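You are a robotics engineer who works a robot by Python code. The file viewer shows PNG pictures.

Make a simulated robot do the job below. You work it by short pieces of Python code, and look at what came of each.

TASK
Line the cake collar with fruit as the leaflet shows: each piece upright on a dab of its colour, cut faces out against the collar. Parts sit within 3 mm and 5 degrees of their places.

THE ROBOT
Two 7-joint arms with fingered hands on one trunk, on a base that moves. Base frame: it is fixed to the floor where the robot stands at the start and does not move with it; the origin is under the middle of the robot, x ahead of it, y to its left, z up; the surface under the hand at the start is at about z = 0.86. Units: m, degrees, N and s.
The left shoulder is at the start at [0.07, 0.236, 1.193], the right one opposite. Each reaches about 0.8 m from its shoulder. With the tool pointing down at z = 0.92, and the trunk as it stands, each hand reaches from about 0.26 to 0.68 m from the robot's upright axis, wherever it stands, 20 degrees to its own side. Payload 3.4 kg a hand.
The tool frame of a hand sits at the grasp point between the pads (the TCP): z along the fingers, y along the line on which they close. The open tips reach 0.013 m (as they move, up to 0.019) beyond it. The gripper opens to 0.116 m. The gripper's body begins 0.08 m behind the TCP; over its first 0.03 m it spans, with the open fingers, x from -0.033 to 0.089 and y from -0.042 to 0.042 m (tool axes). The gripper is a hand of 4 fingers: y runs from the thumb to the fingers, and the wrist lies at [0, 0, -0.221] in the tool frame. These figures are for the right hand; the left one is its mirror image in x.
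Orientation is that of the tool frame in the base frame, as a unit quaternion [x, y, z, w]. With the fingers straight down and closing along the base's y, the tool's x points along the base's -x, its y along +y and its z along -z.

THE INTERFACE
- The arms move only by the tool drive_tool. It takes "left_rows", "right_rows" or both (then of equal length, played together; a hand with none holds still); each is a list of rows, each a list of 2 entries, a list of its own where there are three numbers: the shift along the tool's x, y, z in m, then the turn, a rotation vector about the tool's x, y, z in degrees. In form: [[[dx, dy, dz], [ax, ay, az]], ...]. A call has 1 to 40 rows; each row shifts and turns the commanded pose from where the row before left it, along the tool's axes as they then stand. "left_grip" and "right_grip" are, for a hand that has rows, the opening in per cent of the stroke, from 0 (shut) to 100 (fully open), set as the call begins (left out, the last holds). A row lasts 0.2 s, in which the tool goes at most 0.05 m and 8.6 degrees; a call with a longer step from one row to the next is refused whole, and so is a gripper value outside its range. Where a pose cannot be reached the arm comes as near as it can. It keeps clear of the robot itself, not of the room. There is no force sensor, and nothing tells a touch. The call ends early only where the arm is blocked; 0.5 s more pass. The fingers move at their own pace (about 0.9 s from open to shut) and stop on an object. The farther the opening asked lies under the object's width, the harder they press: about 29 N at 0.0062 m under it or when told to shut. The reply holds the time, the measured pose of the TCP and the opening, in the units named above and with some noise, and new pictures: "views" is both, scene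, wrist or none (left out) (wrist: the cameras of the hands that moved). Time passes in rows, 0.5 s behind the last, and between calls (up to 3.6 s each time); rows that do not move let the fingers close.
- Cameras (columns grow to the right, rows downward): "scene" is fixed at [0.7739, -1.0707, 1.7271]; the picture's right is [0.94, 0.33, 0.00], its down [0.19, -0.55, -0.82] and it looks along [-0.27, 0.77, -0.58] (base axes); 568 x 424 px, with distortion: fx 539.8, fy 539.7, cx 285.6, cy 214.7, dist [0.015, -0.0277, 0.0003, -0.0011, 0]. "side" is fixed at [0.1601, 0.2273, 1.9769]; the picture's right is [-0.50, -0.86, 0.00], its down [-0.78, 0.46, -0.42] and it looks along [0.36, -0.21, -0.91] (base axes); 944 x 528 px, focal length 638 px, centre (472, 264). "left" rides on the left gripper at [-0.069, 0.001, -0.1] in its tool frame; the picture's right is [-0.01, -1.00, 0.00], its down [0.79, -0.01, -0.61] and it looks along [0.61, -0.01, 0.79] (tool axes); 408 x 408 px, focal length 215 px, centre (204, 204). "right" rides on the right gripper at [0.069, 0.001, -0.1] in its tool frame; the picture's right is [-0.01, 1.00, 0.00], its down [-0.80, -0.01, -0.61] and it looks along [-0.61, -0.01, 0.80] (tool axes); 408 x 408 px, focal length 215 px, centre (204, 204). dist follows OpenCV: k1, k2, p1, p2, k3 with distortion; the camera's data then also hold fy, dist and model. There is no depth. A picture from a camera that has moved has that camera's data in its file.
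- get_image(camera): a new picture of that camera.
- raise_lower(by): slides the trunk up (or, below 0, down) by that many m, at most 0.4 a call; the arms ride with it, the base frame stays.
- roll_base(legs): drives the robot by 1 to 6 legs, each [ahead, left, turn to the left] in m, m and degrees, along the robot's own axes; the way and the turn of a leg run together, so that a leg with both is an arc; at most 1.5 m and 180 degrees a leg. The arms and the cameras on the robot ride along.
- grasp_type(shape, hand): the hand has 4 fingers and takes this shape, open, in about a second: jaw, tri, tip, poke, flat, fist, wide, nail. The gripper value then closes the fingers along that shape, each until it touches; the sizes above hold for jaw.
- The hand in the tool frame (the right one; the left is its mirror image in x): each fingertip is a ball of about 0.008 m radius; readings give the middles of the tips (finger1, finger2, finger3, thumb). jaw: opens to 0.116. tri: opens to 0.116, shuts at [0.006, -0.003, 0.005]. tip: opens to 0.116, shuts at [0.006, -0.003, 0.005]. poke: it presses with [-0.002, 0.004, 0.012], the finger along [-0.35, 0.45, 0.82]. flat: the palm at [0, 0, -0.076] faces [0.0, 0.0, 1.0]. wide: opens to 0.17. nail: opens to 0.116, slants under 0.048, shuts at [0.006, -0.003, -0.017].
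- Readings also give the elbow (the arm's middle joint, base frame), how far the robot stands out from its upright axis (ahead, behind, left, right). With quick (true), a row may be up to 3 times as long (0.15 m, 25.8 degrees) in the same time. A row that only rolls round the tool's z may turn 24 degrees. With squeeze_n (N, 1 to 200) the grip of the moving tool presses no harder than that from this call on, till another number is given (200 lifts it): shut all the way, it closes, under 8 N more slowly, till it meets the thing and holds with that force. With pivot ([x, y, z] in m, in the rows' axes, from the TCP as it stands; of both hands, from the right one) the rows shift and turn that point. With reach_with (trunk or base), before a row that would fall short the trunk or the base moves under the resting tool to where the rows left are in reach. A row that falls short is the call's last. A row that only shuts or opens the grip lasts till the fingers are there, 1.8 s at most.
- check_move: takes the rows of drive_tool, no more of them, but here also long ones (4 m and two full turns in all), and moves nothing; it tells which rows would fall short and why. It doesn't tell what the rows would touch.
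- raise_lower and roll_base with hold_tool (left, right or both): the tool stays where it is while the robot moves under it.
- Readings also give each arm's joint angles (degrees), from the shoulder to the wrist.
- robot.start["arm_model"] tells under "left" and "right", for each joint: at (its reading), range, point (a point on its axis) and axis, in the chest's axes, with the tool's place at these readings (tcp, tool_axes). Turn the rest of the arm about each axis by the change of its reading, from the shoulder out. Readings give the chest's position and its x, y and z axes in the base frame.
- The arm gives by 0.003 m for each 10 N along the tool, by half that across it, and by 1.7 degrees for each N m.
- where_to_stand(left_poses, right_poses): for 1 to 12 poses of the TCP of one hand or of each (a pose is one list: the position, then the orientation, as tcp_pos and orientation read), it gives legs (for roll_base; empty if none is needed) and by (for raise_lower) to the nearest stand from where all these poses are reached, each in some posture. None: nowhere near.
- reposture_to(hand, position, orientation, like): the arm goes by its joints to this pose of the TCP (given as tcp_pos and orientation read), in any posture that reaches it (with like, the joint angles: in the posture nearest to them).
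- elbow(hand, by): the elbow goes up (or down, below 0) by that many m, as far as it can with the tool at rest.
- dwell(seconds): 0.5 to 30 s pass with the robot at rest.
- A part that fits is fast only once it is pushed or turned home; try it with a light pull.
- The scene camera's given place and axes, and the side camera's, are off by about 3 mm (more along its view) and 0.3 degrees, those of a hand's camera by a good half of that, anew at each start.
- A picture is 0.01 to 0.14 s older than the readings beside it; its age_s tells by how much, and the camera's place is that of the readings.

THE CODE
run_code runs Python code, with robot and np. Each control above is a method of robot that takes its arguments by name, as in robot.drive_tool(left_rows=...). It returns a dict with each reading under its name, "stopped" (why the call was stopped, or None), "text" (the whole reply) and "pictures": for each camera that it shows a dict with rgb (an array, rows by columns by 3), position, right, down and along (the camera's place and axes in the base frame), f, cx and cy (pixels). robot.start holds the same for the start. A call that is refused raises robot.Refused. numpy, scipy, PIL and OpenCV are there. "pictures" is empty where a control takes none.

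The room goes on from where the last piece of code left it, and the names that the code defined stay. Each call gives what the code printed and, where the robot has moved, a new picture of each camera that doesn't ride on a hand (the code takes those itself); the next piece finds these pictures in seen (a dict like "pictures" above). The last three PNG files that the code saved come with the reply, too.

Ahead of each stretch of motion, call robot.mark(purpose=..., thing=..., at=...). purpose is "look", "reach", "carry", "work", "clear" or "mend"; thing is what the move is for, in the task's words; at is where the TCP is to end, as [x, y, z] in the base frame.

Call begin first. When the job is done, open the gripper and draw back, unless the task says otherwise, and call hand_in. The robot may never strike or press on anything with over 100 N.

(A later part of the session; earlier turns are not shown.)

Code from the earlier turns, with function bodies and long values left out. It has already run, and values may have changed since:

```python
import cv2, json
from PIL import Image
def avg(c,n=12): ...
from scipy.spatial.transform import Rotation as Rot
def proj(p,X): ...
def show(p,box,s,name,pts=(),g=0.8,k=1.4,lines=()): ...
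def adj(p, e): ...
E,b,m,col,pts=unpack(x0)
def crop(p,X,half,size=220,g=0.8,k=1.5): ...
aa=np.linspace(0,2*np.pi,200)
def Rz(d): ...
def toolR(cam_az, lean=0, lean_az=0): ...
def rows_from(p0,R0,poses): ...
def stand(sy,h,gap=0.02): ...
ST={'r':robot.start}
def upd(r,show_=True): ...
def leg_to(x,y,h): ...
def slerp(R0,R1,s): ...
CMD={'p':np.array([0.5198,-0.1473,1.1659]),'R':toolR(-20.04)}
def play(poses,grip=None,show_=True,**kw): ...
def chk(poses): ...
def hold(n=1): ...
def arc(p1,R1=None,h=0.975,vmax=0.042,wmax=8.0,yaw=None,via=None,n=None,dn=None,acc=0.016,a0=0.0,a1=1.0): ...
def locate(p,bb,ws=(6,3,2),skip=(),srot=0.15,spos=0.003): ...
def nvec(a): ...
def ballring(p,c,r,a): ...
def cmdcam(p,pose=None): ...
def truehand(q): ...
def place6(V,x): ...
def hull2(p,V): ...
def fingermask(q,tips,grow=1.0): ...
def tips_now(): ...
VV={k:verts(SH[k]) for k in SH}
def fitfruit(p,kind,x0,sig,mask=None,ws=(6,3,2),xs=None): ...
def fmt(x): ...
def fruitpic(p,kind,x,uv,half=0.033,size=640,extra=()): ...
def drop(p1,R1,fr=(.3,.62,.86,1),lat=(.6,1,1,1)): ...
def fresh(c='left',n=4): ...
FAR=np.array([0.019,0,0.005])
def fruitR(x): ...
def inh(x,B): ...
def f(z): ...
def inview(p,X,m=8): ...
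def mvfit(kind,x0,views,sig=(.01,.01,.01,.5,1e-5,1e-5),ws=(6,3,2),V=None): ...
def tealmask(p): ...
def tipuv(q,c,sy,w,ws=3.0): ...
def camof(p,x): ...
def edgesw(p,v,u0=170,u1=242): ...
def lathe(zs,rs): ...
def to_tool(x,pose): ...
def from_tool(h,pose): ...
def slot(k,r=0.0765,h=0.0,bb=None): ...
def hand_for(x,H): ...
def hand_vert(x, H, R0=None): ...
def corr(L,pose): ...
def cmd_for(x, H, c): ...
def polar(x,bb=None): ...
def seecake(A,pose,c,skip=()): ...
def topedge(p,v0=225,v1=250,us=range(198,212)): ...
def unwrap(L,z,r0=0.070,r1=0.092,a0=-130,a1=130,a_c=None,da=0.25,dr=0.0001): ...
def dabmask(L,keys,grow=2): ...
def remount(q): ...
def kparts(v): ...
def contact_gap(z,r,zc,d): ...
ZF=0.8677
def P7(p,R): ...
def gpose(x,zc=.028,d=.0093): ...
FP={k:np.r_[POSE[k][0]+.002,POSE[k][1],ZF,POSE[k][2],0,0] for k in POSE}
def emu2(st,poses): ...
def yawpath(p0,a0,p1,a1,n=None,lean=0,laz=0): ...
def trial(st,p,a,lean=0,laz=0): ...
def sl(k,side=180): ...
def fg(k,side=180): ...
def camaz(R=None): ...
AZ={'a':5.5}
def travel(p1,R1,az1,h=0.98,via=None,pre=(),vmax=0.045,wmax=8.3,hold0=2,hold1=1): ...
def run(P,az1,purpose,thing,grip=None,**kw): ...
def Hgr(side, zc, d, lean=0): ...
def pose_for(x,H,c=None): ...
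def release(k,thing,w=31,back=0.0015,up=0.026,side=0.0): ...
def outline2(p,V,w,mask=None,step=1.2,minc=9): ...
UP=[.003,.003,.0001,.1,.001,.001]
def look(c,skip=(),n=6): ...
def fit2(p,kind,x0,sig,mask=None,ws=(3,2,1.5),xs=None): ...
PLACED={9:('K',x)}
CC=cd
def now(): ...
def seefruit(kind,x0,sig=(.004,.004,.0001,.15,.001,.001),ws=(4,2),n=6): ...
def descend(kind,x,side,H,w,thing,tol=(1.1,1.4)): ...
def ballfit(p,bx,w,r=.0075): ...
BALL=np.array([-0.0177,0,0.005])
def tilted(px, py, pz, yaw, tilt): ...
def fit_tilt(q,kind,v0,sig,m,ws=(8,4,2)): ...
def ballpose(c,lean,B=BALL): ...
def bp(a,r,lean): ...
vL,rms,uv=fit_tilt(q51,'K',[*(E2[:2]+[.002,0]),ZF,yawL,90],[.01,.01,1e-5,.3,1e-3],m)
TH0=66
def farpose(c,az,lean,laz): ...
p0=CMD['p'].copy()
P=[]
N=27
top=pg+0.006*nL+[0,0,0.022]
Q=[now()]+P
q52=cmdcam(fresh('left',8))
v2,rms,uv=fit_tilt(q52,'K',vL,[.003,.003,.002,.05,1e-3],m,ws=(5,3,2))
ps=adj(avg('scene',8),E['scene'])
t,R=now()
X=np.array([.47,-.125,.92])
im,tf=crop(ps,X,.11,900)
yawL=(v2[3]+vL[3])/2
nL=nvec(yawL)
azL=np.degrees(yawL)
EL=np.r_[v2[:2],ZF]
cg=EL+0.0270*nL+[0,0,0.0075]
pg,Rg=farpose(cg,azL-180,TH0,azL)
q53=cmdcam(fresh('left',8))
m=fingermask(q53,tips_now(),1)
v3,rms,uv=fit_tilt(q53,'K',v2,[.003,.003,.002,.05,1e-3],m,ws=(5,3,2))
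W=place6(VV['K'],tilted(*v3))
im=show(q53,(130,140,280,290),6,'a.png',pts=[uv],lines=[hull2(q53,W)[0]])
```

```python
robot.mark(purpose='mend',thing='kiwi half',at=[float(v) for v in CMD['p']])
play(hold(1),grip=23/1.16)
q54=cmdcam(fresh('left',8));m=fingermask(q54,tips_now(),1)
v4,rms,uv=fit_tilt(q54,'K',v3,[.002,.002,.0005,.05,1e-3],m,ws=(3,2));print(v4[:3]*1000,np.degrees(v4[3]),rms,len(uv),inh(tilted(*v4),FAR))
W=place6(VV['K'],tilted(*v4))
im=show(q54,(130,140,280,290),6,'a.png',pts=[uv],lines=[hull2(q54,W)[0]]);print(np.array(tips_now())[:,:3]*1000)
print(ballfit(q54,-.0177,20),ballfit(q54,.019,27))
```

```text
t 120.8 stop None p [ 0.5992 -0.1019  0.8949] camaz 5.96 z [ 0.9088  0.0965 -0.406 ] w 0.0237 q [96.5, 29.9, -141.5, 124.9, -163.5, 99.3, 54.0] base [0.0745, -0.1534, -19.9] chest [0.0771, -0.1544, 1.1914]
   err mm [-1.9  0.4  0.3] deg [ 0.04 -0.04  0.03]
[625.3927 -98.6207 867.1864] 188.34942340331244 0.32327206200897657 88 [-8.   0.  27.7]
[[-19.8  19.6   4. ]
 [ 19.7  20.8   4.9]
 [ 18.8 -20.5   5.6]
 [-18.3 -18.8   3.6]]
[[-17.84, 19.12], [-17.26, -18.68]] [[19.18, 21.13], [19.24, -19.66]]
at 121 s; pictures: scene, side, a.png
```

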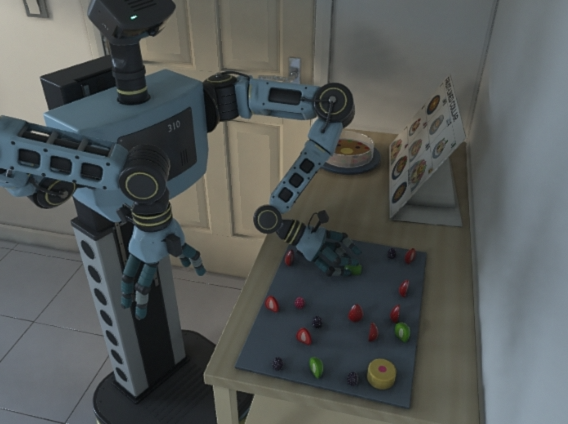

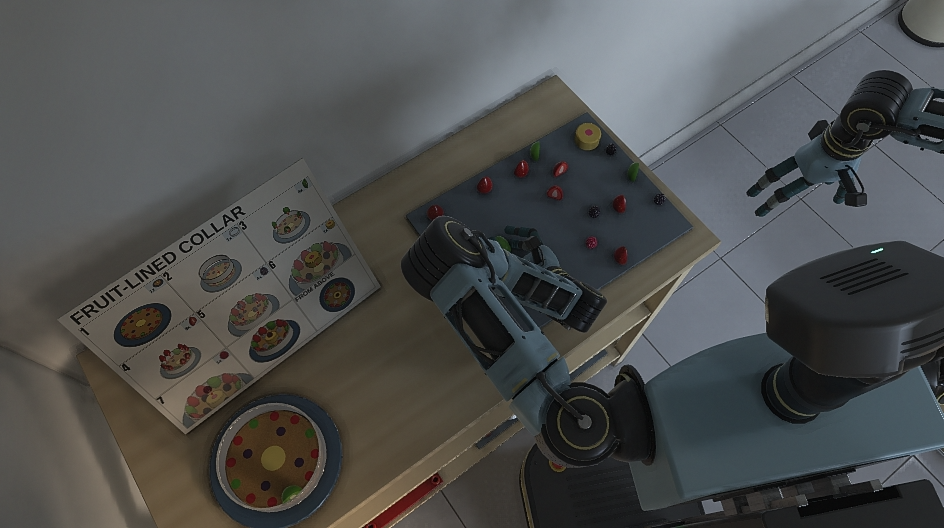

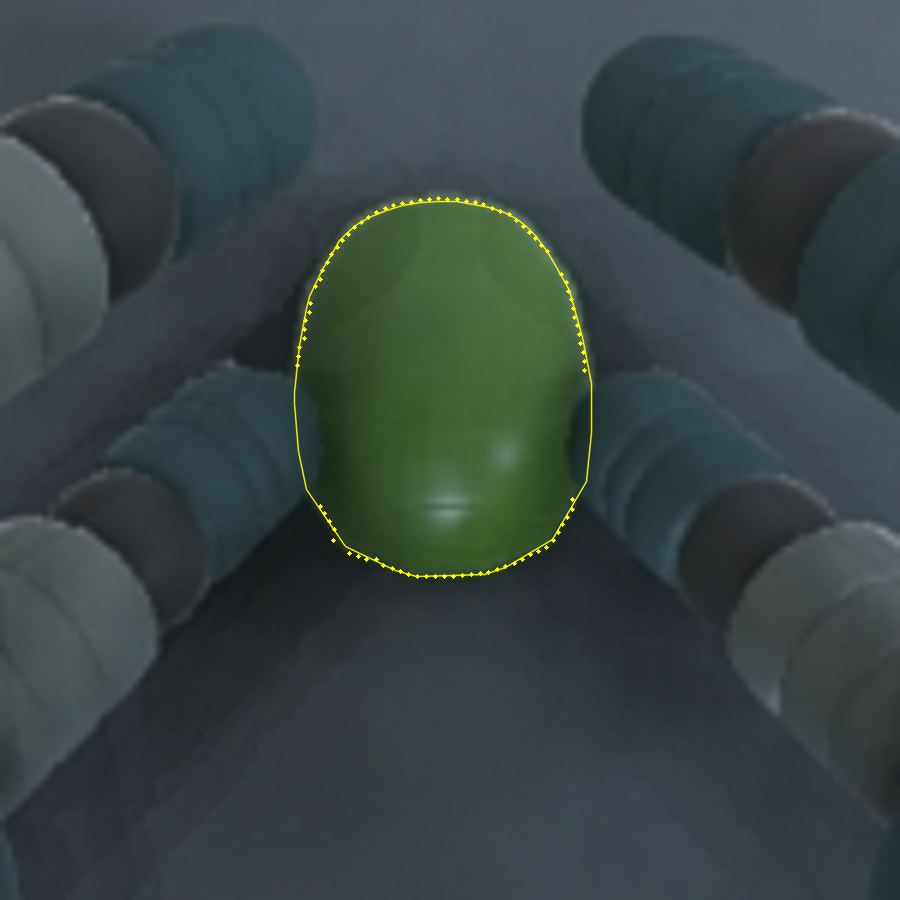

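```python
xh=tilted(*v4);HK=to_tool(xh,now());print(HK[0]*1000,inh(xh,FAR))
pe,Re=pose_for(slot(6,.0715,.040),HK,CC);print(pe,camaz(Re),Re[:,2])
cb0=CMD['p']+CMD['R']@FAR;cb1=pe+Re@FAR
def ballpath(c0,c1,h,N,via=None,slow=()):
    keep=dict(CMD);CMD['p']=c0+[0,0,sum(slow)]
    try: P=arc(c1,CMD['R'],h=h,via=via,n=N-len(slow))
    finally: CMD.update(keep)
    return [c0+[0,0,z] for z in np.cumsum(slow)]+[p for p,R in P]
N=39;C=ballpath(cb0,cb1,0.975,N,via=[(0.56,0.1,0.975)],slow=(0,.003,.007))
az0=azL-180;az1=275.45;Rend=toolR(az1,-24,az1+180);dR=Rot.from_matrix(Re@Rend.T).as_rotvec();print(np.degrees(dR))
P=[]
for i,c in enumerate(C):
    k=i+1;ua=np.interp(k,[0,3,5,12,36,38,39],[0,0,.02,.17,.965,1,1]);le=np.interp(k,[0,3,4,12,14,26,37,39],[66,66,63,8,0,0,-24,-24])
    a=az0+(az1-az0)*ua;R=Rot.from_rotvec(dR*np.clip((k-26)/12,0,1)).as_matrix()@toolR(a,le,a+180);P.append((c-R@FAR,R))
Q=[now()]+P;print(np.round([np.degrees(Rot.from_matrix(Q[i][1].T@Q[i+1][1]).magnitude()) for i in range(N)],1),max(np.linalg.norm(Q[i+1][0]-Q[i][0]) for i in range(N)))
print(np.round([place6(VV['K'],from_tool(HK,v))[:,2].min()-ZF for v in P[:14]],3))
print(chk(P))
```

```text
[15.0556  1.1421 33.5614] [-8.   0.  27.7]
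[0.4529 0.4766 0.9493] -84.60896510578698 [-0.0752  0.4014 -0.9128]
[-0.2205  2.3232 -0.059 ]
[0.  0.  0.  4.  7.4 9.  9.  9.  9.  9.  9.  9.  9.8 9.8 8.9 8.9 8.9 8.9 8.9 8.9 8.9 8.9 8.9 8.9 8.9 8.9 9.1 9.1 9.1 9.1 9.1 9.1 9.2 9.2 9.2 9.2 5.2 4.7 0. ] 0.023512607909962062
[-0.001  0.002  0.009  0.011  0.019  0.033  0.052  0.067  0.075  0.079  0.08   0.079  0.079  0.078]
every row is in reach
at 121 s; pictures: scene, side
```

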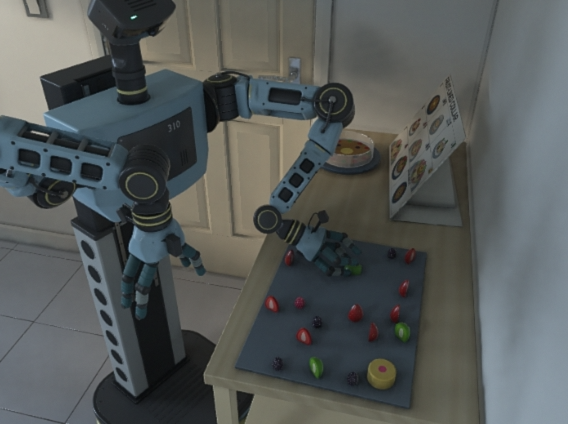

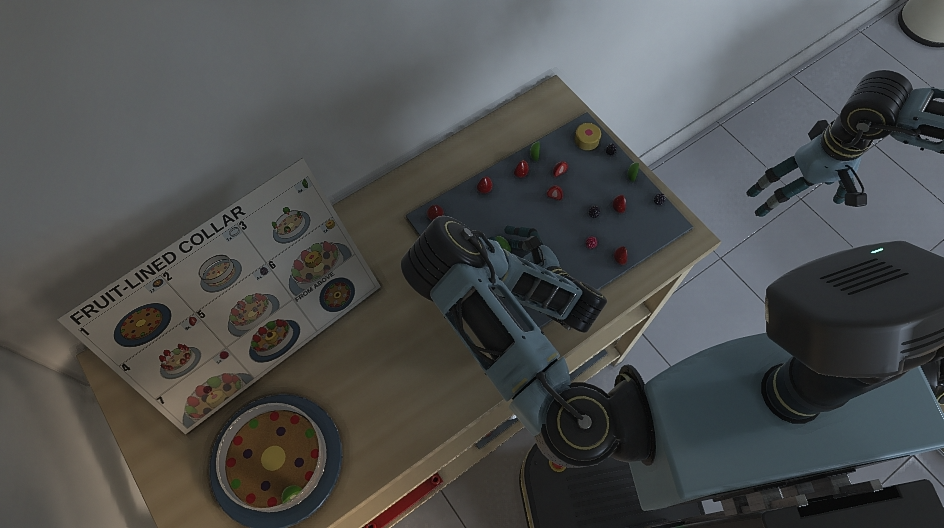

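```python
P=[]
for dz,le,ua in [(0,66,0),(.003,66,0),(.009,65,0),(.017,60,0),(.026,52,1),(.035,44,3),(.044,36,6),(.052,28.5,9.5),(.058,21.5,13.5),(.061,17,16.5)]:
    a=az0+ua;R=toolR(a,le,a+180);P.append((cb0+[0,ua*.0012,dz]-R@FAR,R))
run(P,az0+16.5,'carry','kiwi half',grip=20)
q55=cmdcam(fresh('left',6));m=fingermask(q55,tips_now(),1)
x0=from_tool(HK,now());x,rms,uv,sd=fitfruit(q55,'K',x0,[.002,.002,.002,.05,.05,.05],m,ws=(4,2));print(inh(x0,FAR),inh(x,FAR),rms,len(uv),np.degrees(Rot.from_matrix(fruitR(x0).T@fruitR(x)).as_rotvec()))
print(np.array(tips_now())[:,:3]*1000)
Image.fromarray(np.hstack([show(v,(150,155,260,255),6,None,g=.7,k=1.6) for v in (q54,q55)])).save('a.png')
```

```text
t 123.4 stop None p [ 0.6136 -0.0741  0.9477] camaz 22.35 z [ 0.2644  0.1108 -0.958 ] w 0.0223 q [110.9, 53.7, -120.2, 114.3, -100.9, 76.4, 13.3] base [0.0745, -0.1534, -19.9] chest [0.0775, -0.154, 1.194]
   err mm [0.2 2.4 1.2] deg [-0.04  0.35 -0.13]
[-8.   0.2 27.7] [-8.1  0.7 28. ] 0.18693670619822175 79 [ 1.4225 -2.1116  0.8032]
[[-19.8  13.1   3.6]
 [ 18.8  20.1   5.2]
 [ 18.8 -20.5   5.6]
 [-18.2 -16.2   3.4]]
at 123 s; pictures: scene, side, a.png
```

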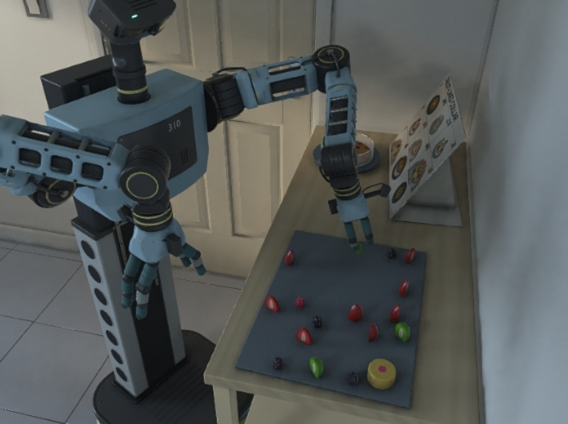

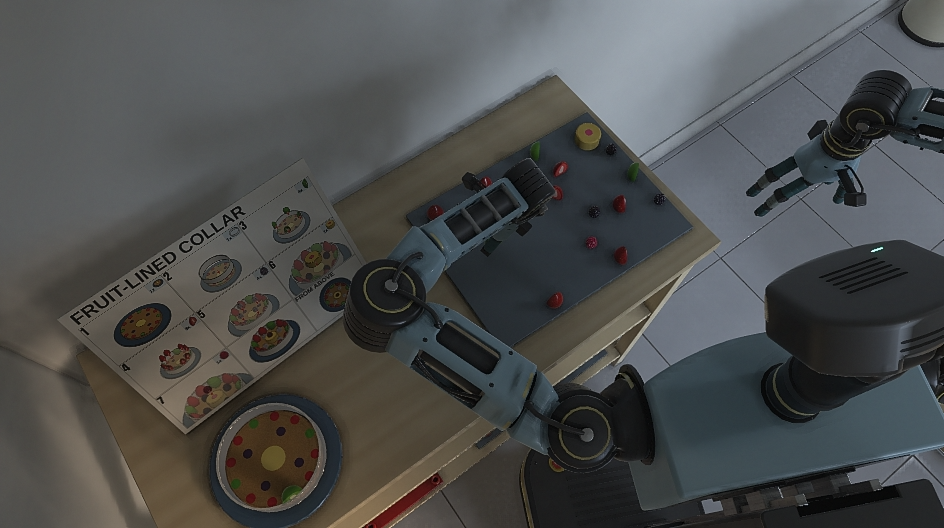

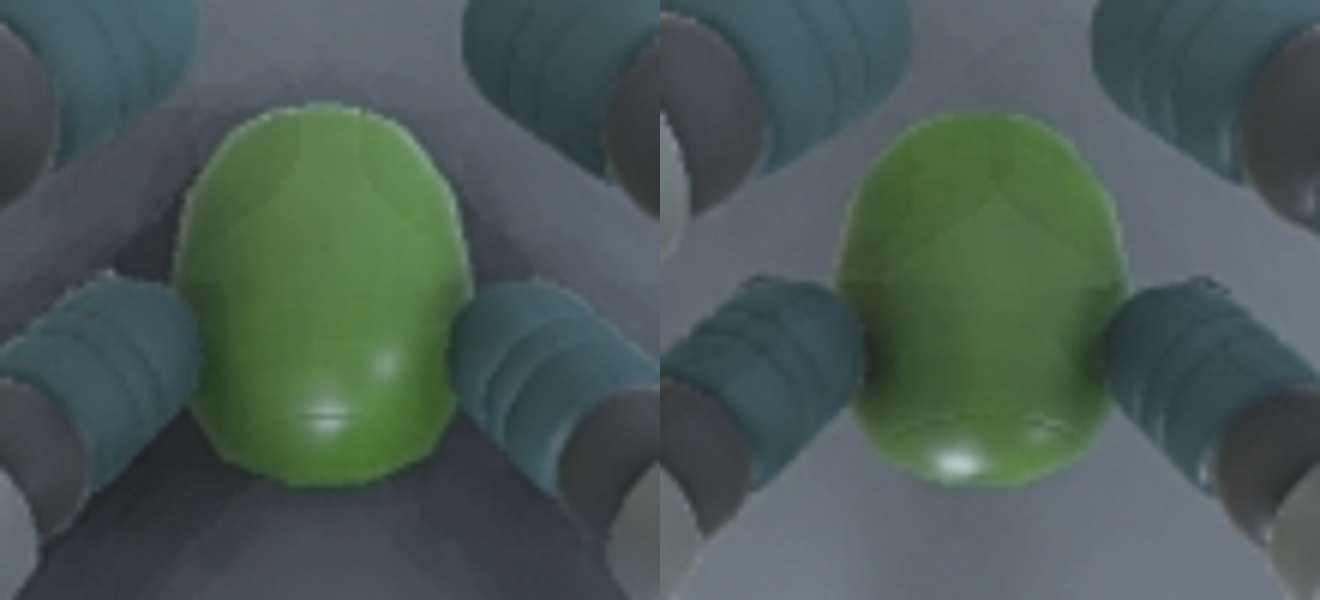

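```python
HK=to_tool(x,now())
pe,Re=pose_for(slot(6,.0715,.040),HK,CC)
cb0=CMD['p']+CMD['R']@FAR;cb1=pe+Re@FAR
N=34;C=ballpath(cb0,cb1,0.975,N,via=[(0.57,0.1,0.975)])
a0_=AZ['a'];dR=Rot.from_matrix(Re@Rend.T).as_rotvec();print(np.degrees(dR))
P=[]
for i,c in enumerate(C):
    k=i+1;ua=np.interp(k,[0,1,2,32,33,34],[0,.012,.036,.98,1,1]);le=np.interp(k,[0,8,16,32,34],[17,0,0,-24,-24])
    a=a0_+(az1-a0_)*ua;R=Rot.from_rotvec(dR*np.clip((k-16)/16,0,1)).as_matrix()@toolR(a,le,a+180);P.append((c-R@FAR,R))
Q=[now()]+P;print(np.max([np.degrees(Rot.from_matrix(Q[i][1].T@Q[i+1][1]).magnitude()) for i in range(N)]))
print(np.round([place6(VV['K'],from_tool(HK,v))[:,2].min()-b[2] for v in P],3))
run(P,az1,'carry','kiwi half')
A=fresh('left',10);q=cmdcam(A);pose56=now()
g=cmdcam(A,(pose56[0]+CC[0],pose56[1]));L56,info,ob=locate(g,b,spos=0.005,srot=0.3,ws=(8,5,3,2));CC=corr(L56,pose56);print(CC[0]*1000,info)
m=fingermask(L56,tips_now(),1);x0=from_tool(HK,truehand(L56));x,rms,uv=fit2(L56,'K',x0,[.001,.001,.001,.03,.03,.03],m);print(polar(x0),'->',polar(x),rms)
show(L56,(0,0,408,408),2.4,'a.png',pts=[np.concatenate([u for k,u in ob]),uv])
```

```text
[-2.1314  0.4238 -0.9689]
8.23735423556832
[0.024 0.034 0.048 0.054 0.057 0.058 0.058 0.058 0.058 0.058 0.058 0.058 0.058 0.058 0.058 0.058 0.058 0.058 0.058 0.057 0.057 0.057 0.057 0.058 0.058 0.058
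 0.058 0.058 0.058 0.057 0.055 0.05  0.04  0.037]
t 130.6 stop None p [0.4534 0.4766 0.9504] camaz -86.01 z [-0.0383  0.3683 -0.9289] w 0.0222 q [116.2, 129.9, -103.7, 97.0, -127.5, 95.7, 169.4] base [0.0745, -0.1534, -19.9] chest [0.0764, -0.1511, 1.1932]
   err mm [1.3 0.3 0.1] deg [-0.2   0.05 -0.21]
[-0.2705 -1.1094  2.2437] {'shift': array([ 0.023 ,  0.2003, -1.1946]), 'rot': array([ 0.0182, -0.2147,  0.0368]), 'rms': np.float64(0.1387935400495339), 'n': {'c': 65, 'o3': 33, 'o4': 31, 'o5': 30, 'o6': 28, 'o7': 30, 'o8': 32, 'b1': 40, 'b2': 40}}
o6 r 71.7 t -0.7 h 38.8 dyaw -0.3 tilt out 0.0 side 0.1 -> o6 r 72.3 t -0.8 h 38.4 dyaw -0.5 tilt out -0.5 side 0.4 0.10208104026440878
at 131 s; pictures: scene, side, a.png
```

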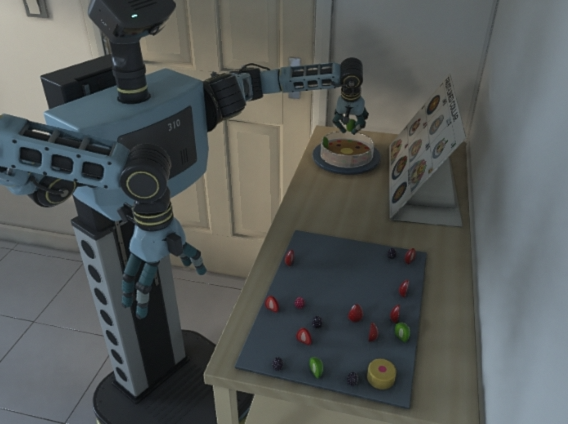

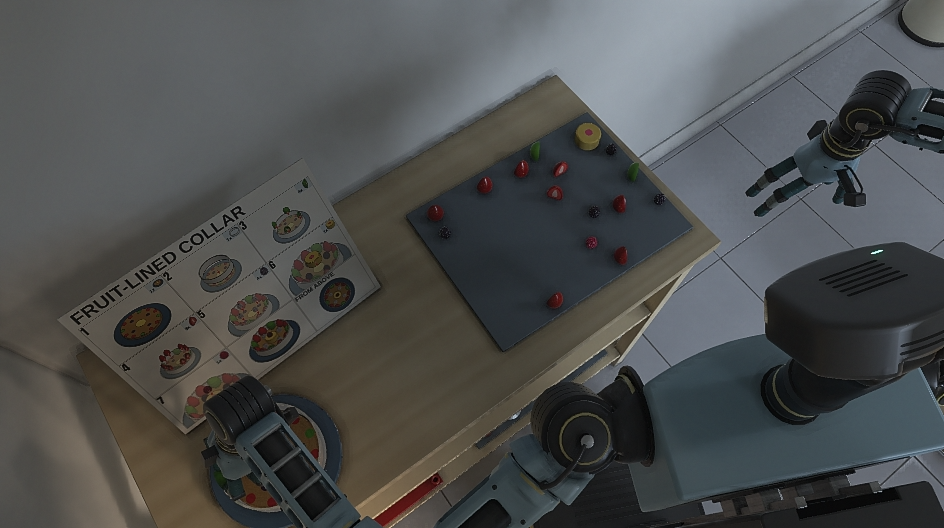

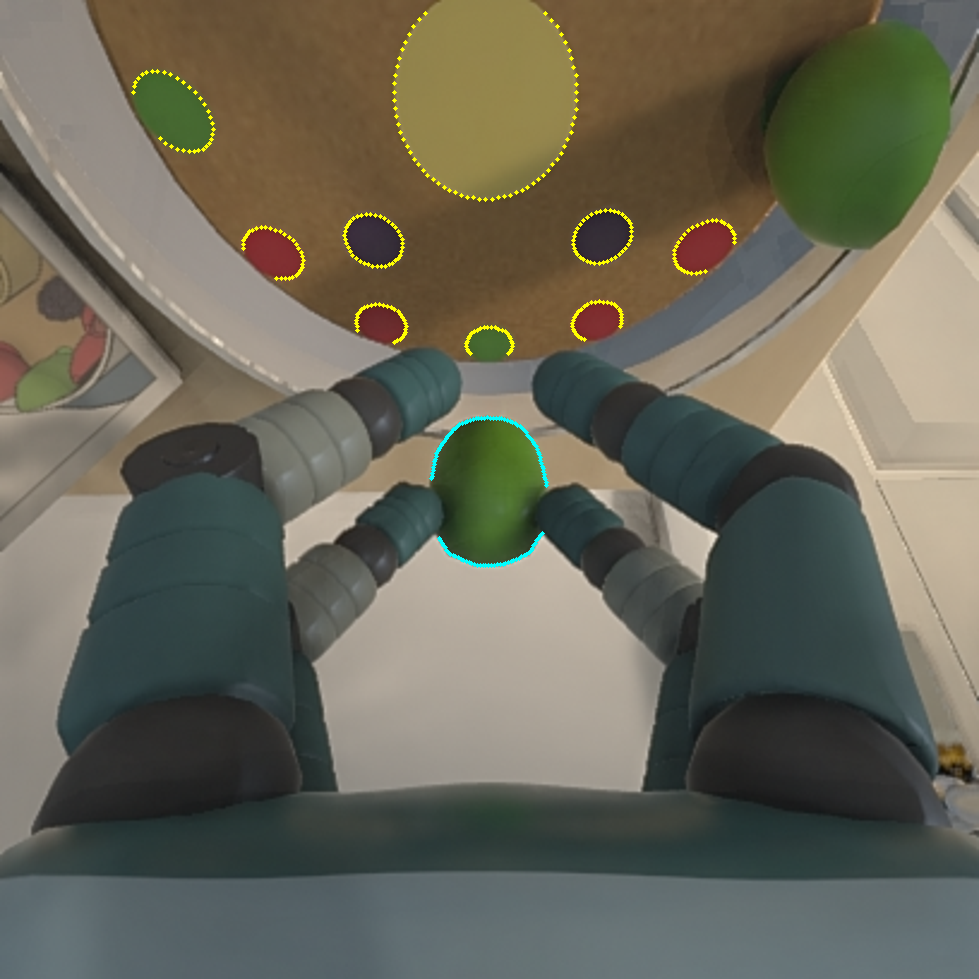

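```python
x9_,rms,uv9=fit2(L56,'K',PLACED[9][1],UP,m);print('first kiwi',polar(x9_),rms)
xm_=(x+x0)/2;HK=to_tool(xm_,truehand(L56))
def setdown(k,H,c,r,h,thing,r_in=0.0735):
    pa,Ra=pose_for(slot(k,r_in,0.012),H,c);pb,Rb=pose_for(slot(k,r-.0003,0.003),H,c);p1,R1=pose_for(slot(k,r,h),H,c)
    p0,R0=now()
    P=[(p0+(pa-p0)*.35,slerp(R0,Ra,.6)),(pa,Ra),((pa+2*pb)/3,Rb),(pb,Rb),((pb+2*p1)/3,R1),(p1,R1)]
    run(P,AZ['a']+((camaz(R1)-AZ['a']+180)%360-180),'carry',thing)
def lookheld(kind,H,c,k,sig=(.001,.001,.001,.03,.03,.03)):
    L,c2=look(c,('o%d'%k,));m=fingermask(L,tips_now(),1)
    x0=from_tool(H,truehand(L));x,rms,uv=fit2(L,kind,x0,sig,m);print(polar(x0),'->',polar(x),round(rms,2));return L,c2,x,uv
setdown(6,HK,CC,0.0765,-0.0005,'kiwi half')
L57,CC,x,uv=lookheld('K',HK,CC,6)
Image.fromarray(np.hstack([fruitpic(L57,'K',x,uv,.04,700),fruitpic(L56,'K',x9_,uv9,.04,700)])).save('a.png')
```

```text
first kiwi o9 r 76.2 t 0.4 h 0.1 dyaw -1.5 tilt out 0.0 side -0.0 0.2943225085795689
t 132.6 stop None p [0.4525 0.4821 0.9131] camaz -85.63 z [-0.0438  0.3694 -0.9282] w 0.0222 q [117.9, 130.5, -110.2, 94.3, -129.2, 90.1, 170.4] base [0.0745, -0.1534, -19.9] chest [0.078, -0.1516, 1.1927]
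   err mm [1.3 1.2 1.7] deg [ 0.19  0.1  -0.14]
corr [ 0.08 -0.46  3.23] [ 0.12 -0.12 -0.18] rms 0.18 6
o6 r 77.2 t -0.4 h 0.6 dyaw 0.0 tilt out -0.1 side 0.1 -> o6 r 77.8 t -0.5 h 0.7 dyaw 0.0 tilt out -0.7 side 0.1 0.15
at 133 s; pictures: scene, side, a.png
```

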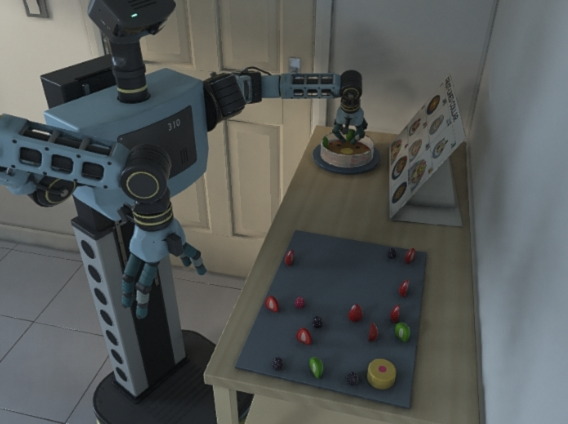

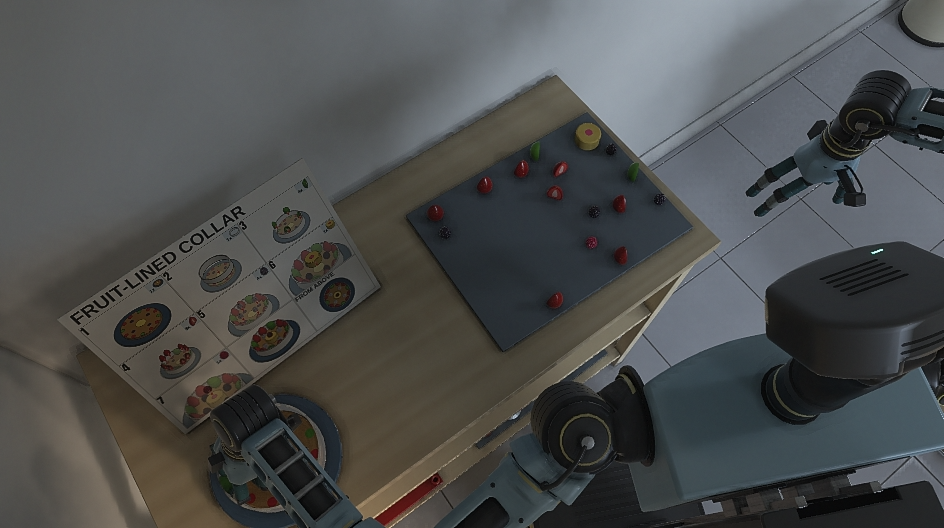

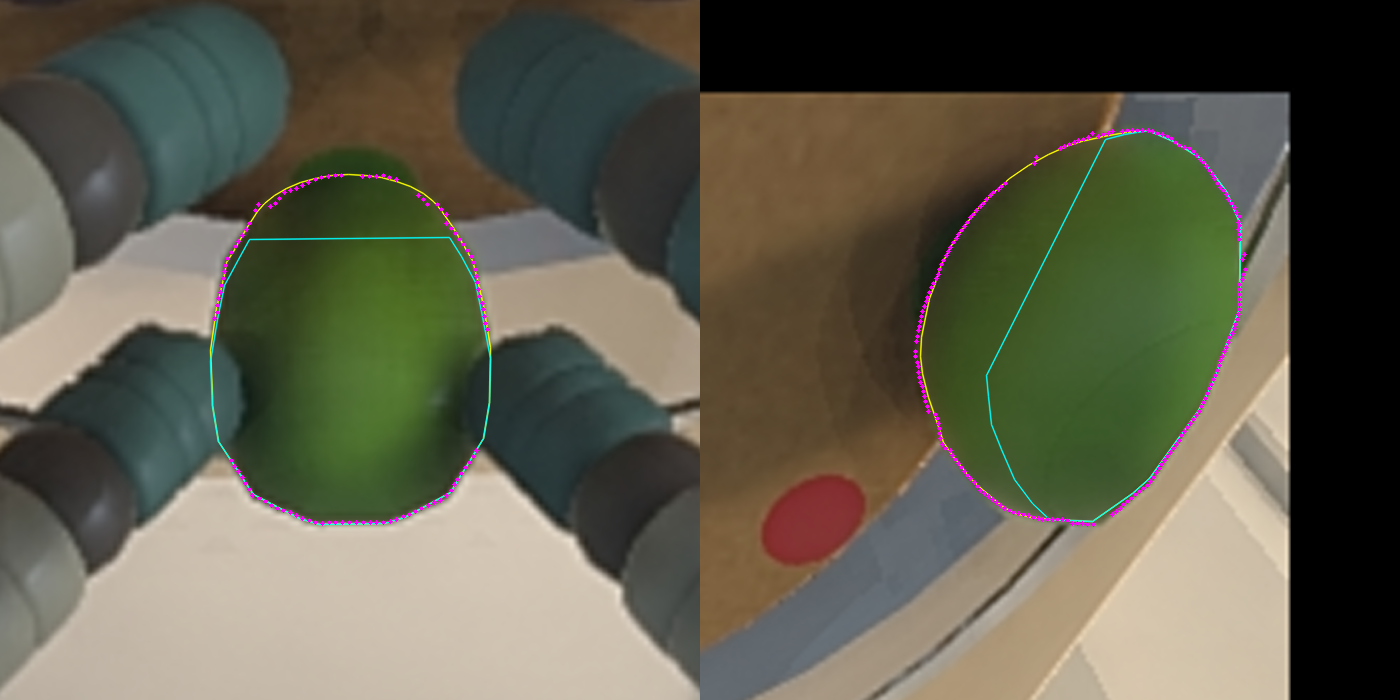

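```python
def letgo(kind,k,c,w,thing,x0=None):
    robot.mark(purpose='clear',thing=thing,at=[float(v) for v in CMD['p']])
    play(hold(1),grip=w/1.16)
    L,c2=look(c,('o%d'%k,));m=fingermask(L,tips_now(),1)
    x0=slot(k,.0768) if x0 is None else x0
    x,rms,uv=fit2(L,kind,x0,UP,m);print('upright',polar(x),round(rms,2));x2,rms2,uv2=fit2(L,kind,x,[.002,.002,.0005,.1,.1,.1],m);print('free   ',polar(x2),round(rms2,2))
    PLACED[k]=(kind,x);return L,c2,x,uv
L58,CC,x,uv=letgo('K',6,CC,31.5,'kiwi half')
print(np.array(tips_now())[:,:3]*1000)
Image.fromarray(np.hstack([crop(L,slot(6)[:3]+[0,0,.02],.04,700,k=1.8)[0] for L in (L57,L58)])).save('a.png')
```

```text
t 133.7 stop None p [0.452  0.4823 0.912 ] camaz -85.53 z [-0.0426  0.3679 -0.9289] w 0.032 q [117.9, 130.7, -110.2, 94.3, -129.2, 90.1, 170.4] base [0.0745, -0.1534, -19.9] chest [0.078, -0.1514, 1.1927]
   err mm [0.8 1.4 0.6] deg [ 0.1   0.   -0.08]
corr [-0.71 -0.46  2.27] [ 0.12 -0.14 -0.16] rms 0.19 6
upright o6 r 79.0 t 0.6 h 0.1 dyaw -0.1 tilt out 0.0 side -0.0 0.2
free    o6 r 78.5 t 0.7 h 0.3 dyaw -0.4 tilt out 0.4 side -0.5 0.19
[[-19.7  23.7   3.6]
 [ 19.6  23.7   4.8]
 [ 18.7 -24.5   4.5]
 [-18.3 -23.7   4.7]]
at 134 s; pictures: scene, side, a.png
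```

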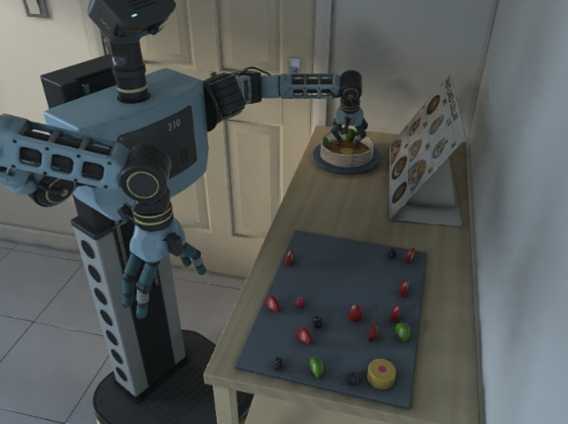

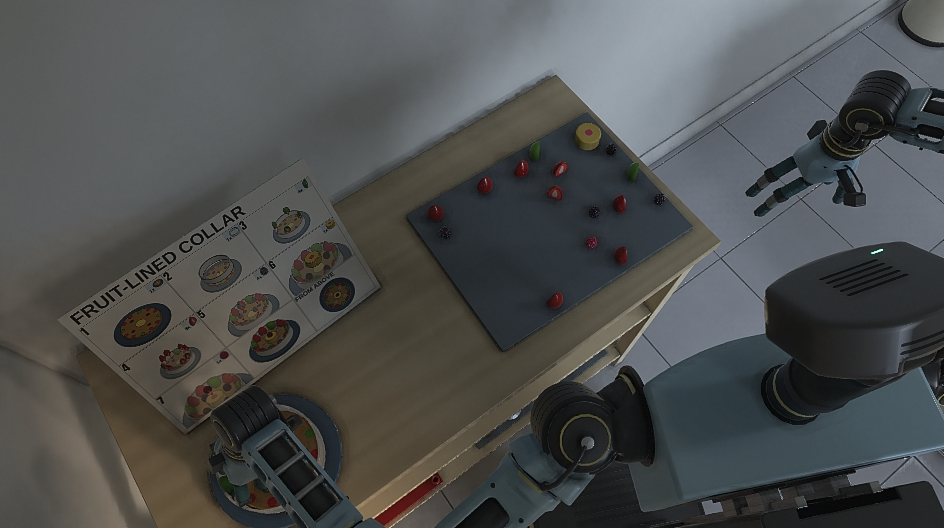

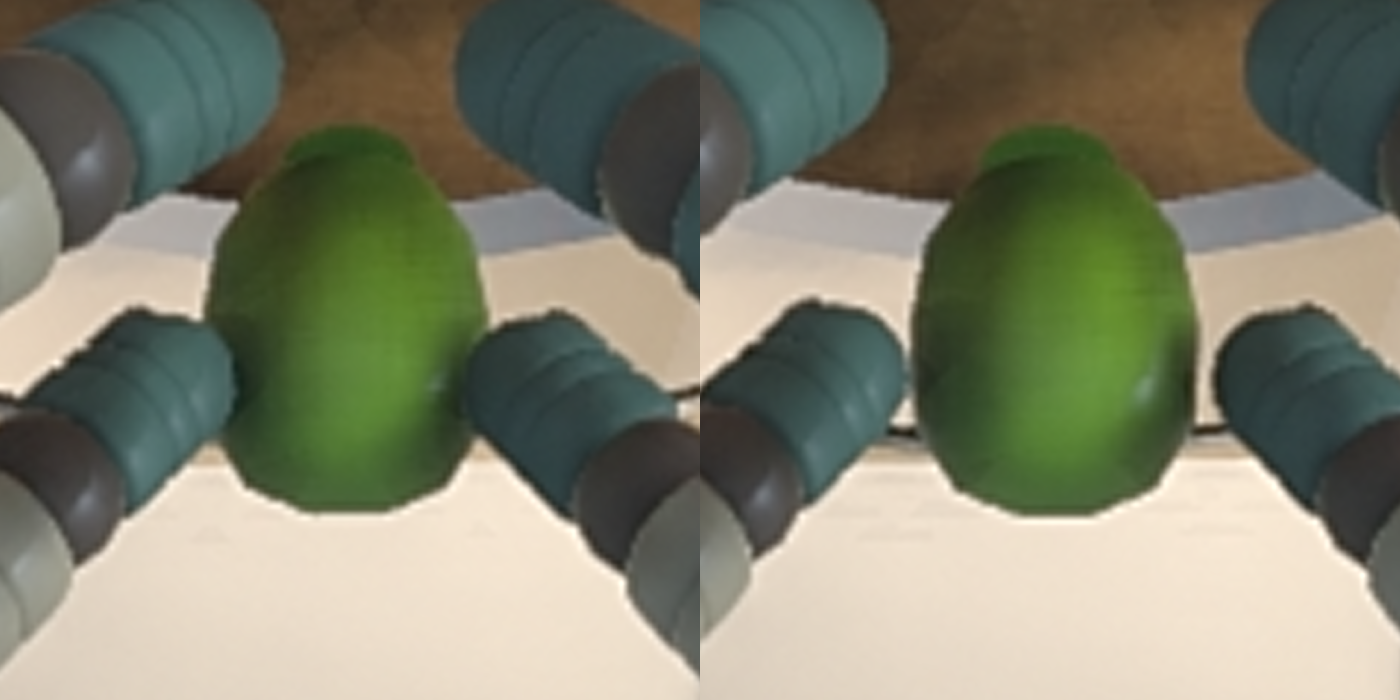

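```python
def emu3(st,pre,poses):
    cur=ST['r']['robot x, y, heading'];Q=Rz(cur[2]-st[2])
    m=[(Q@(np.array(p)-[st[0],st[1],0])+[cur[0],cur[1],0],Q@R) for p,R in poses]
    t=robot.check_move(left_rows=rows_from(CMD['p'],CMD['R'],pre+m))['text'].split('\nleft fingertips')[0]
    return 'ok' if 'every row' in t else t[22:140].replace('\n',' ')
p0=CMD['p'].copy();pre=[(p0+[0,0,.06],CMD['R'])]+[(p0+[0,0,.06]+(np.array([.58,.0,.985])-p0-[0,0,.06])*s,toolR(275-175*s,24*(1-s),275-175*s)) for s in (.25,.5,.75,1)]
def trial(st,x,H,az):
    p,R=pose_for(x,H);v=np.array([.58,-.02,.985]);n=int(max(3,abs(az-100)//45+1));P=[]
    Rl=Rz(-az)@R
    for s in np.arange(1,n+1)/n: P.append((v+(np.r_[p[:2],.985]-v)*s,Rz(100+(az-100)*s)@slerp(toolR(0),Rl,s)))
    return emu3(st,pre,P+[(p,R)])
HS=lambda lean=0,side=180:Hgr(side,.035,.003,lean)
for sy,h in [(-0.06,-28),(-0.05,-30)]:
    st,sh=stand(sy,h);print('stand',st.round(3),sh.round(3))
    Hk=Hgr(180,.0275,.008)
    for nm,x,H,az in [('K1',FP['K1'],Hk,57),('K2',FP['K2'],Hk,49),('o0',slot(0),Hk,95),('o3',slot(3),Hk,185)]+[('o%d'%k,slot(k),HS(l),a) for k,l,a in [(1,0,125),(2,0,155),(4,12,215),(5,12,245),(7,12,-55),(8,0,-25),(10,0,35),(11,0,65),(10,12,35),(11,12,65),(8,12,-25)]]:
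        print('   ',nm,az,trial(st,x,H,az))
```

```text
stand [  0.067  -0.236 -28.   ] [ 0.238 -0.06   0.   ]
    K1 57 ok
    K2 49 ok
    o0 95 ok
    o3 185 ok
    o1 125 ok
    o2 155 ok
    o4 215 ok
    o5 245 ok
    o7 -55 hort: row 9, 10 (row 9: joint 7 at its end (1 is at the shoulder); short by 0.025 m and 8.0 degrees; another posture o
    o8 -25 ok
    o10 35 ok
    o11 65 ok
    o10 35 ok
    o11 65 ok
    o8 -25 ok
stand [  0.064  -0.22  -30.   ] [ 0.242 -0.05   0.   ]
    K1 57 ok
    K2 49 ok
    o0 95 ok
    o3 185 ok
    o1 125 ok
    o2 155 ok
    o4 215 ok
    o5 245 ok
    o7 -55 hort: row 9, 10 (row 9: joint 7 at its end (1 is at the shoulder); short by 0.021 m and 7.0 degrees; another posture o
    o8 -25 ok
    o10 35 ok
    o11 65 ok
    o10 35 ok
    o11 65 ok
    o8 -25 ok
at 134 s; pictures: scene, side
```

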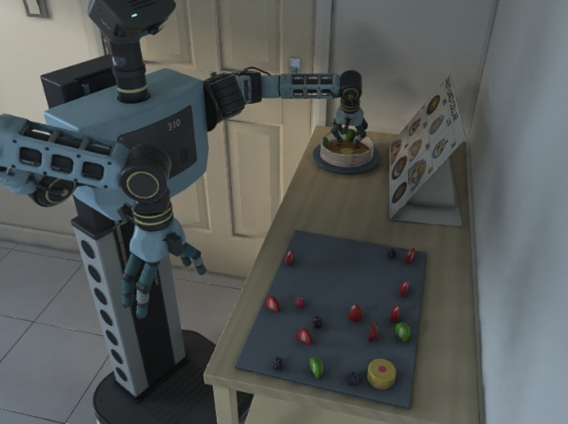

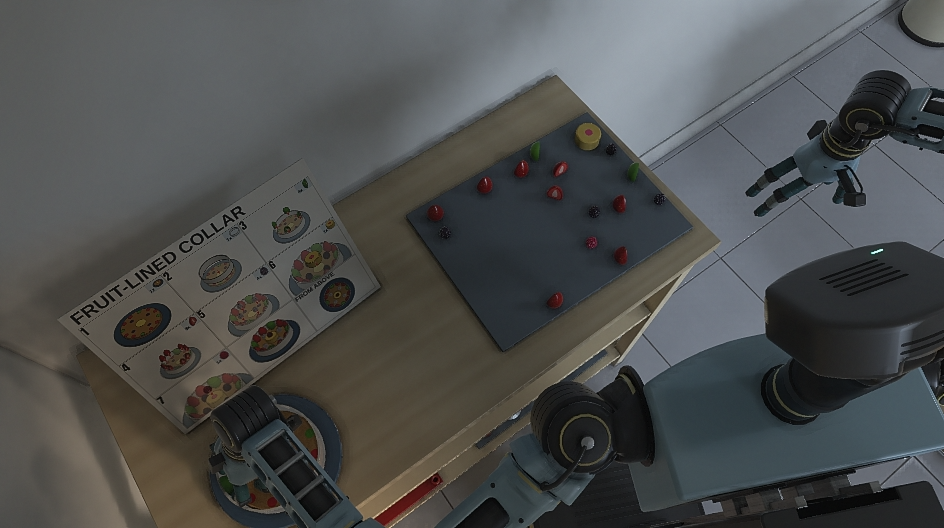

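```python
stC,shC=stand(-0.06,-28);cur=ST['r']['robot x, y, heading']
Hk=Hgr(180,.0275,.008)
ph,Rh=pose_for(FP['K2']+[0,0,.045,0,0,0],Hk)
Qm=Rz(cur[2]-stC[2]);pB=Qm@(ph-[stC[0],stC[1],0])+[cur[0],cur[1],0];RB=Qm@Rh;azB=camaz(RB)%360;print(pB,azB)
P=travel(pB,RB,azB,via=[(0.58,0.1,0.98)],h=0.98);print(len(P))
print(np.array([np.r_[p,(p+R@FAR)[2]-b[2],(p+R@BALL)[2]-b[2],camaz(R)] for p,R in P[:7]]).round(3))
run(P,azB,'reach','kiwi half')
def roll_to(st,thing,at):
    cur=list(ST['r']['robot x, y, heading']);robot.mark(purpose='reach',thing=thing,at=[float(v) for v in at])
    r=upd(robot.roll_base(legs=[leg_to(*st)]));new=r['robot x, y, heading'];Q=Rz(new[2]-cur[2])
    CMD['p']=Q@(CMD['p']-[cur[0],cur[1],0])+[new[0],new[1],0];CMD['R']=Q@CMD['R'];AZ['a']+=new[2]-cur[2]
    print('err',((ST['p']-CMD['p'])*1000).round(1),np.degrees(Rot.from_matrix(ST['R']@CMD['R'].T).as_rotvec()).round(2),r['stopped'])
roll_to(stC,'kiwi half',ph)
x,rms,uv,q=seefruit('K',FP['K2'],(.01,.01,.0001,.3,.001,.001),ws=(8,5,3,2));print(fmt(FP['K2']),'->',fmt(x),rms,len(uv))
Image.fromarray(np.hstack([fruitpic(q,'K',x,uv,.028,612),show(q,(0,0,408,408),1.5,None)])).save('a.png')
```

```text
[ 0.649  -0.238   0.9452] 57.26656304742062
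31
[[   0.451    0.481    0.916    0.03     0.017  -85.159]
 [   0.451    0.481    0.931    0.045    0.031  -85.159]
 [   0.452    0.478    0.955    0.069    0.055  -88.288]
 [   0.459    0.457    0.972    0.086    0.073  -95.994]
 [   0.469    0.43     0.978    0.092    0.079 -104.209]
 [   0.478    0.402    0.98     0.093    0.081 -112.425]
 [   0.487    0.374    0.98     0.093    0.082 -120.64 ]]
t 140.9 stop None p [ 0.6478 -0.2369  0.9451] camaz 57.23 z [ 0.0008  0.0027 -1.    ] w 0.032 q [98.2, 21.0, -108.2, 68.8, -77.4, 78.7, 32.5] base [0.0745, -0.1534, -19.9] chest [0.0782, -0.1553, 1.1929]
   err mm [-1.2  1.1 -0.1] deg [ 0.16 -0.05 -0.04]
t 142.8 stop None p [ 0.6238 -0.3977  0.9462] camaz 49.18 z [ 0.001   0.0027 -1.    ] w 0.032 q [98.2, 21.1, -108.2, 68.8, -77.4, 78.8, 32.5] base [0.065, -0.2342, -28.1] chest [0.0708, -0.2367, 1.1917]
err [2.2 2.1 1. ] [ 0.15 -0.06  0.12] None
[ 606.  -421.1  867.7] yaw 229.2 tilt [0. 0.] -> [ 602.5 -423.1  867.7] yaw 227.4 tilt [-0. -0.] 0.3627271086068568 82
at 143 s; pictures: scene, side, a.png
```

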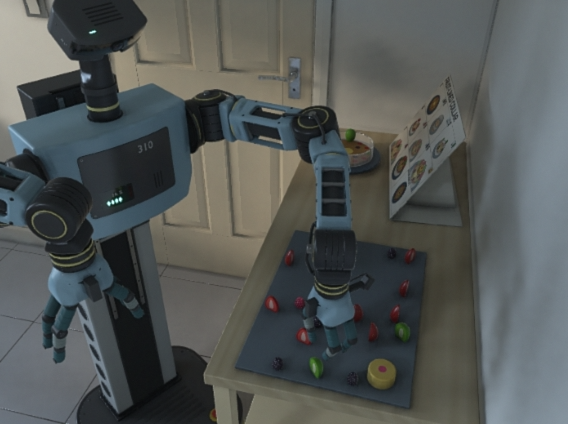

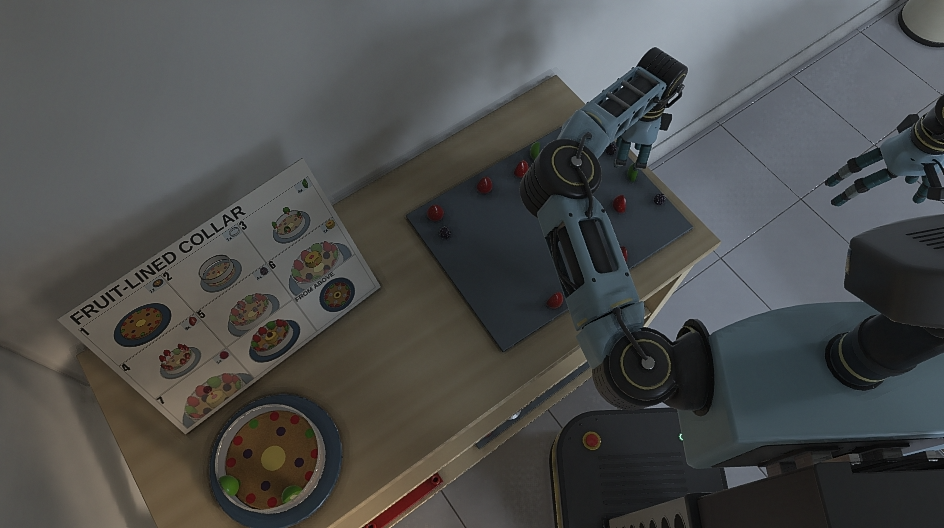

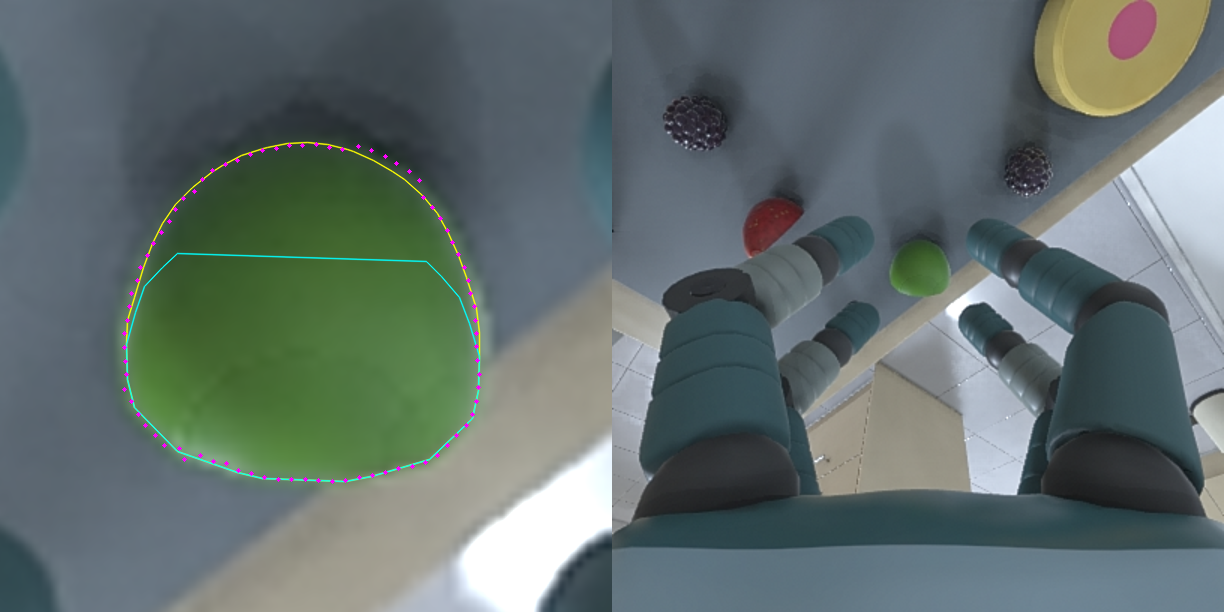

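```python
Hk=Hgr(180,.0272,.0074)
x2,e,(q,uv)=descend('K',x,180,Hk,37,'kiwi half')
x2f,rms,uvf,_=seefruit('K',x2,(.004,.004,.003,.15,.001,.001),ws=(3,2));print('z free',inh(x2f,FAR),rms)
t,R=now()
Image.fromarray(fruitpic(q,'K',x2,uv,.035,800,extra=[ballring(q,t+R@np.array(tp[:3]),.0076,aa) for tp in tips_now()])).save('a.png')
```

```text
t 144.2 stop None p [ 0.6227 -0.4025  0.8999] camaz 47.44 z [-0.0014  0.0081 -1.    ] w 0.0374 q [93.4, 19.1, -109.5, 66.0, -79.4, 74.8, 30.5] base [0.065, -0.2343, -28.1] chest [0.0707, -0.2379, 1.1922]
   err mm [ 2.3  1.2 -0. ] deg [0.47 0.08 0.04]
ball in fruit [-7.   0.5 27.2] err [-0.4 -0.6 -0. ] dyaw -0.2 rms 0.32
z free [-7.2  0.5 27.4] 0.3002237835924359
at 144 s; pictures: scene, side, a.png
```

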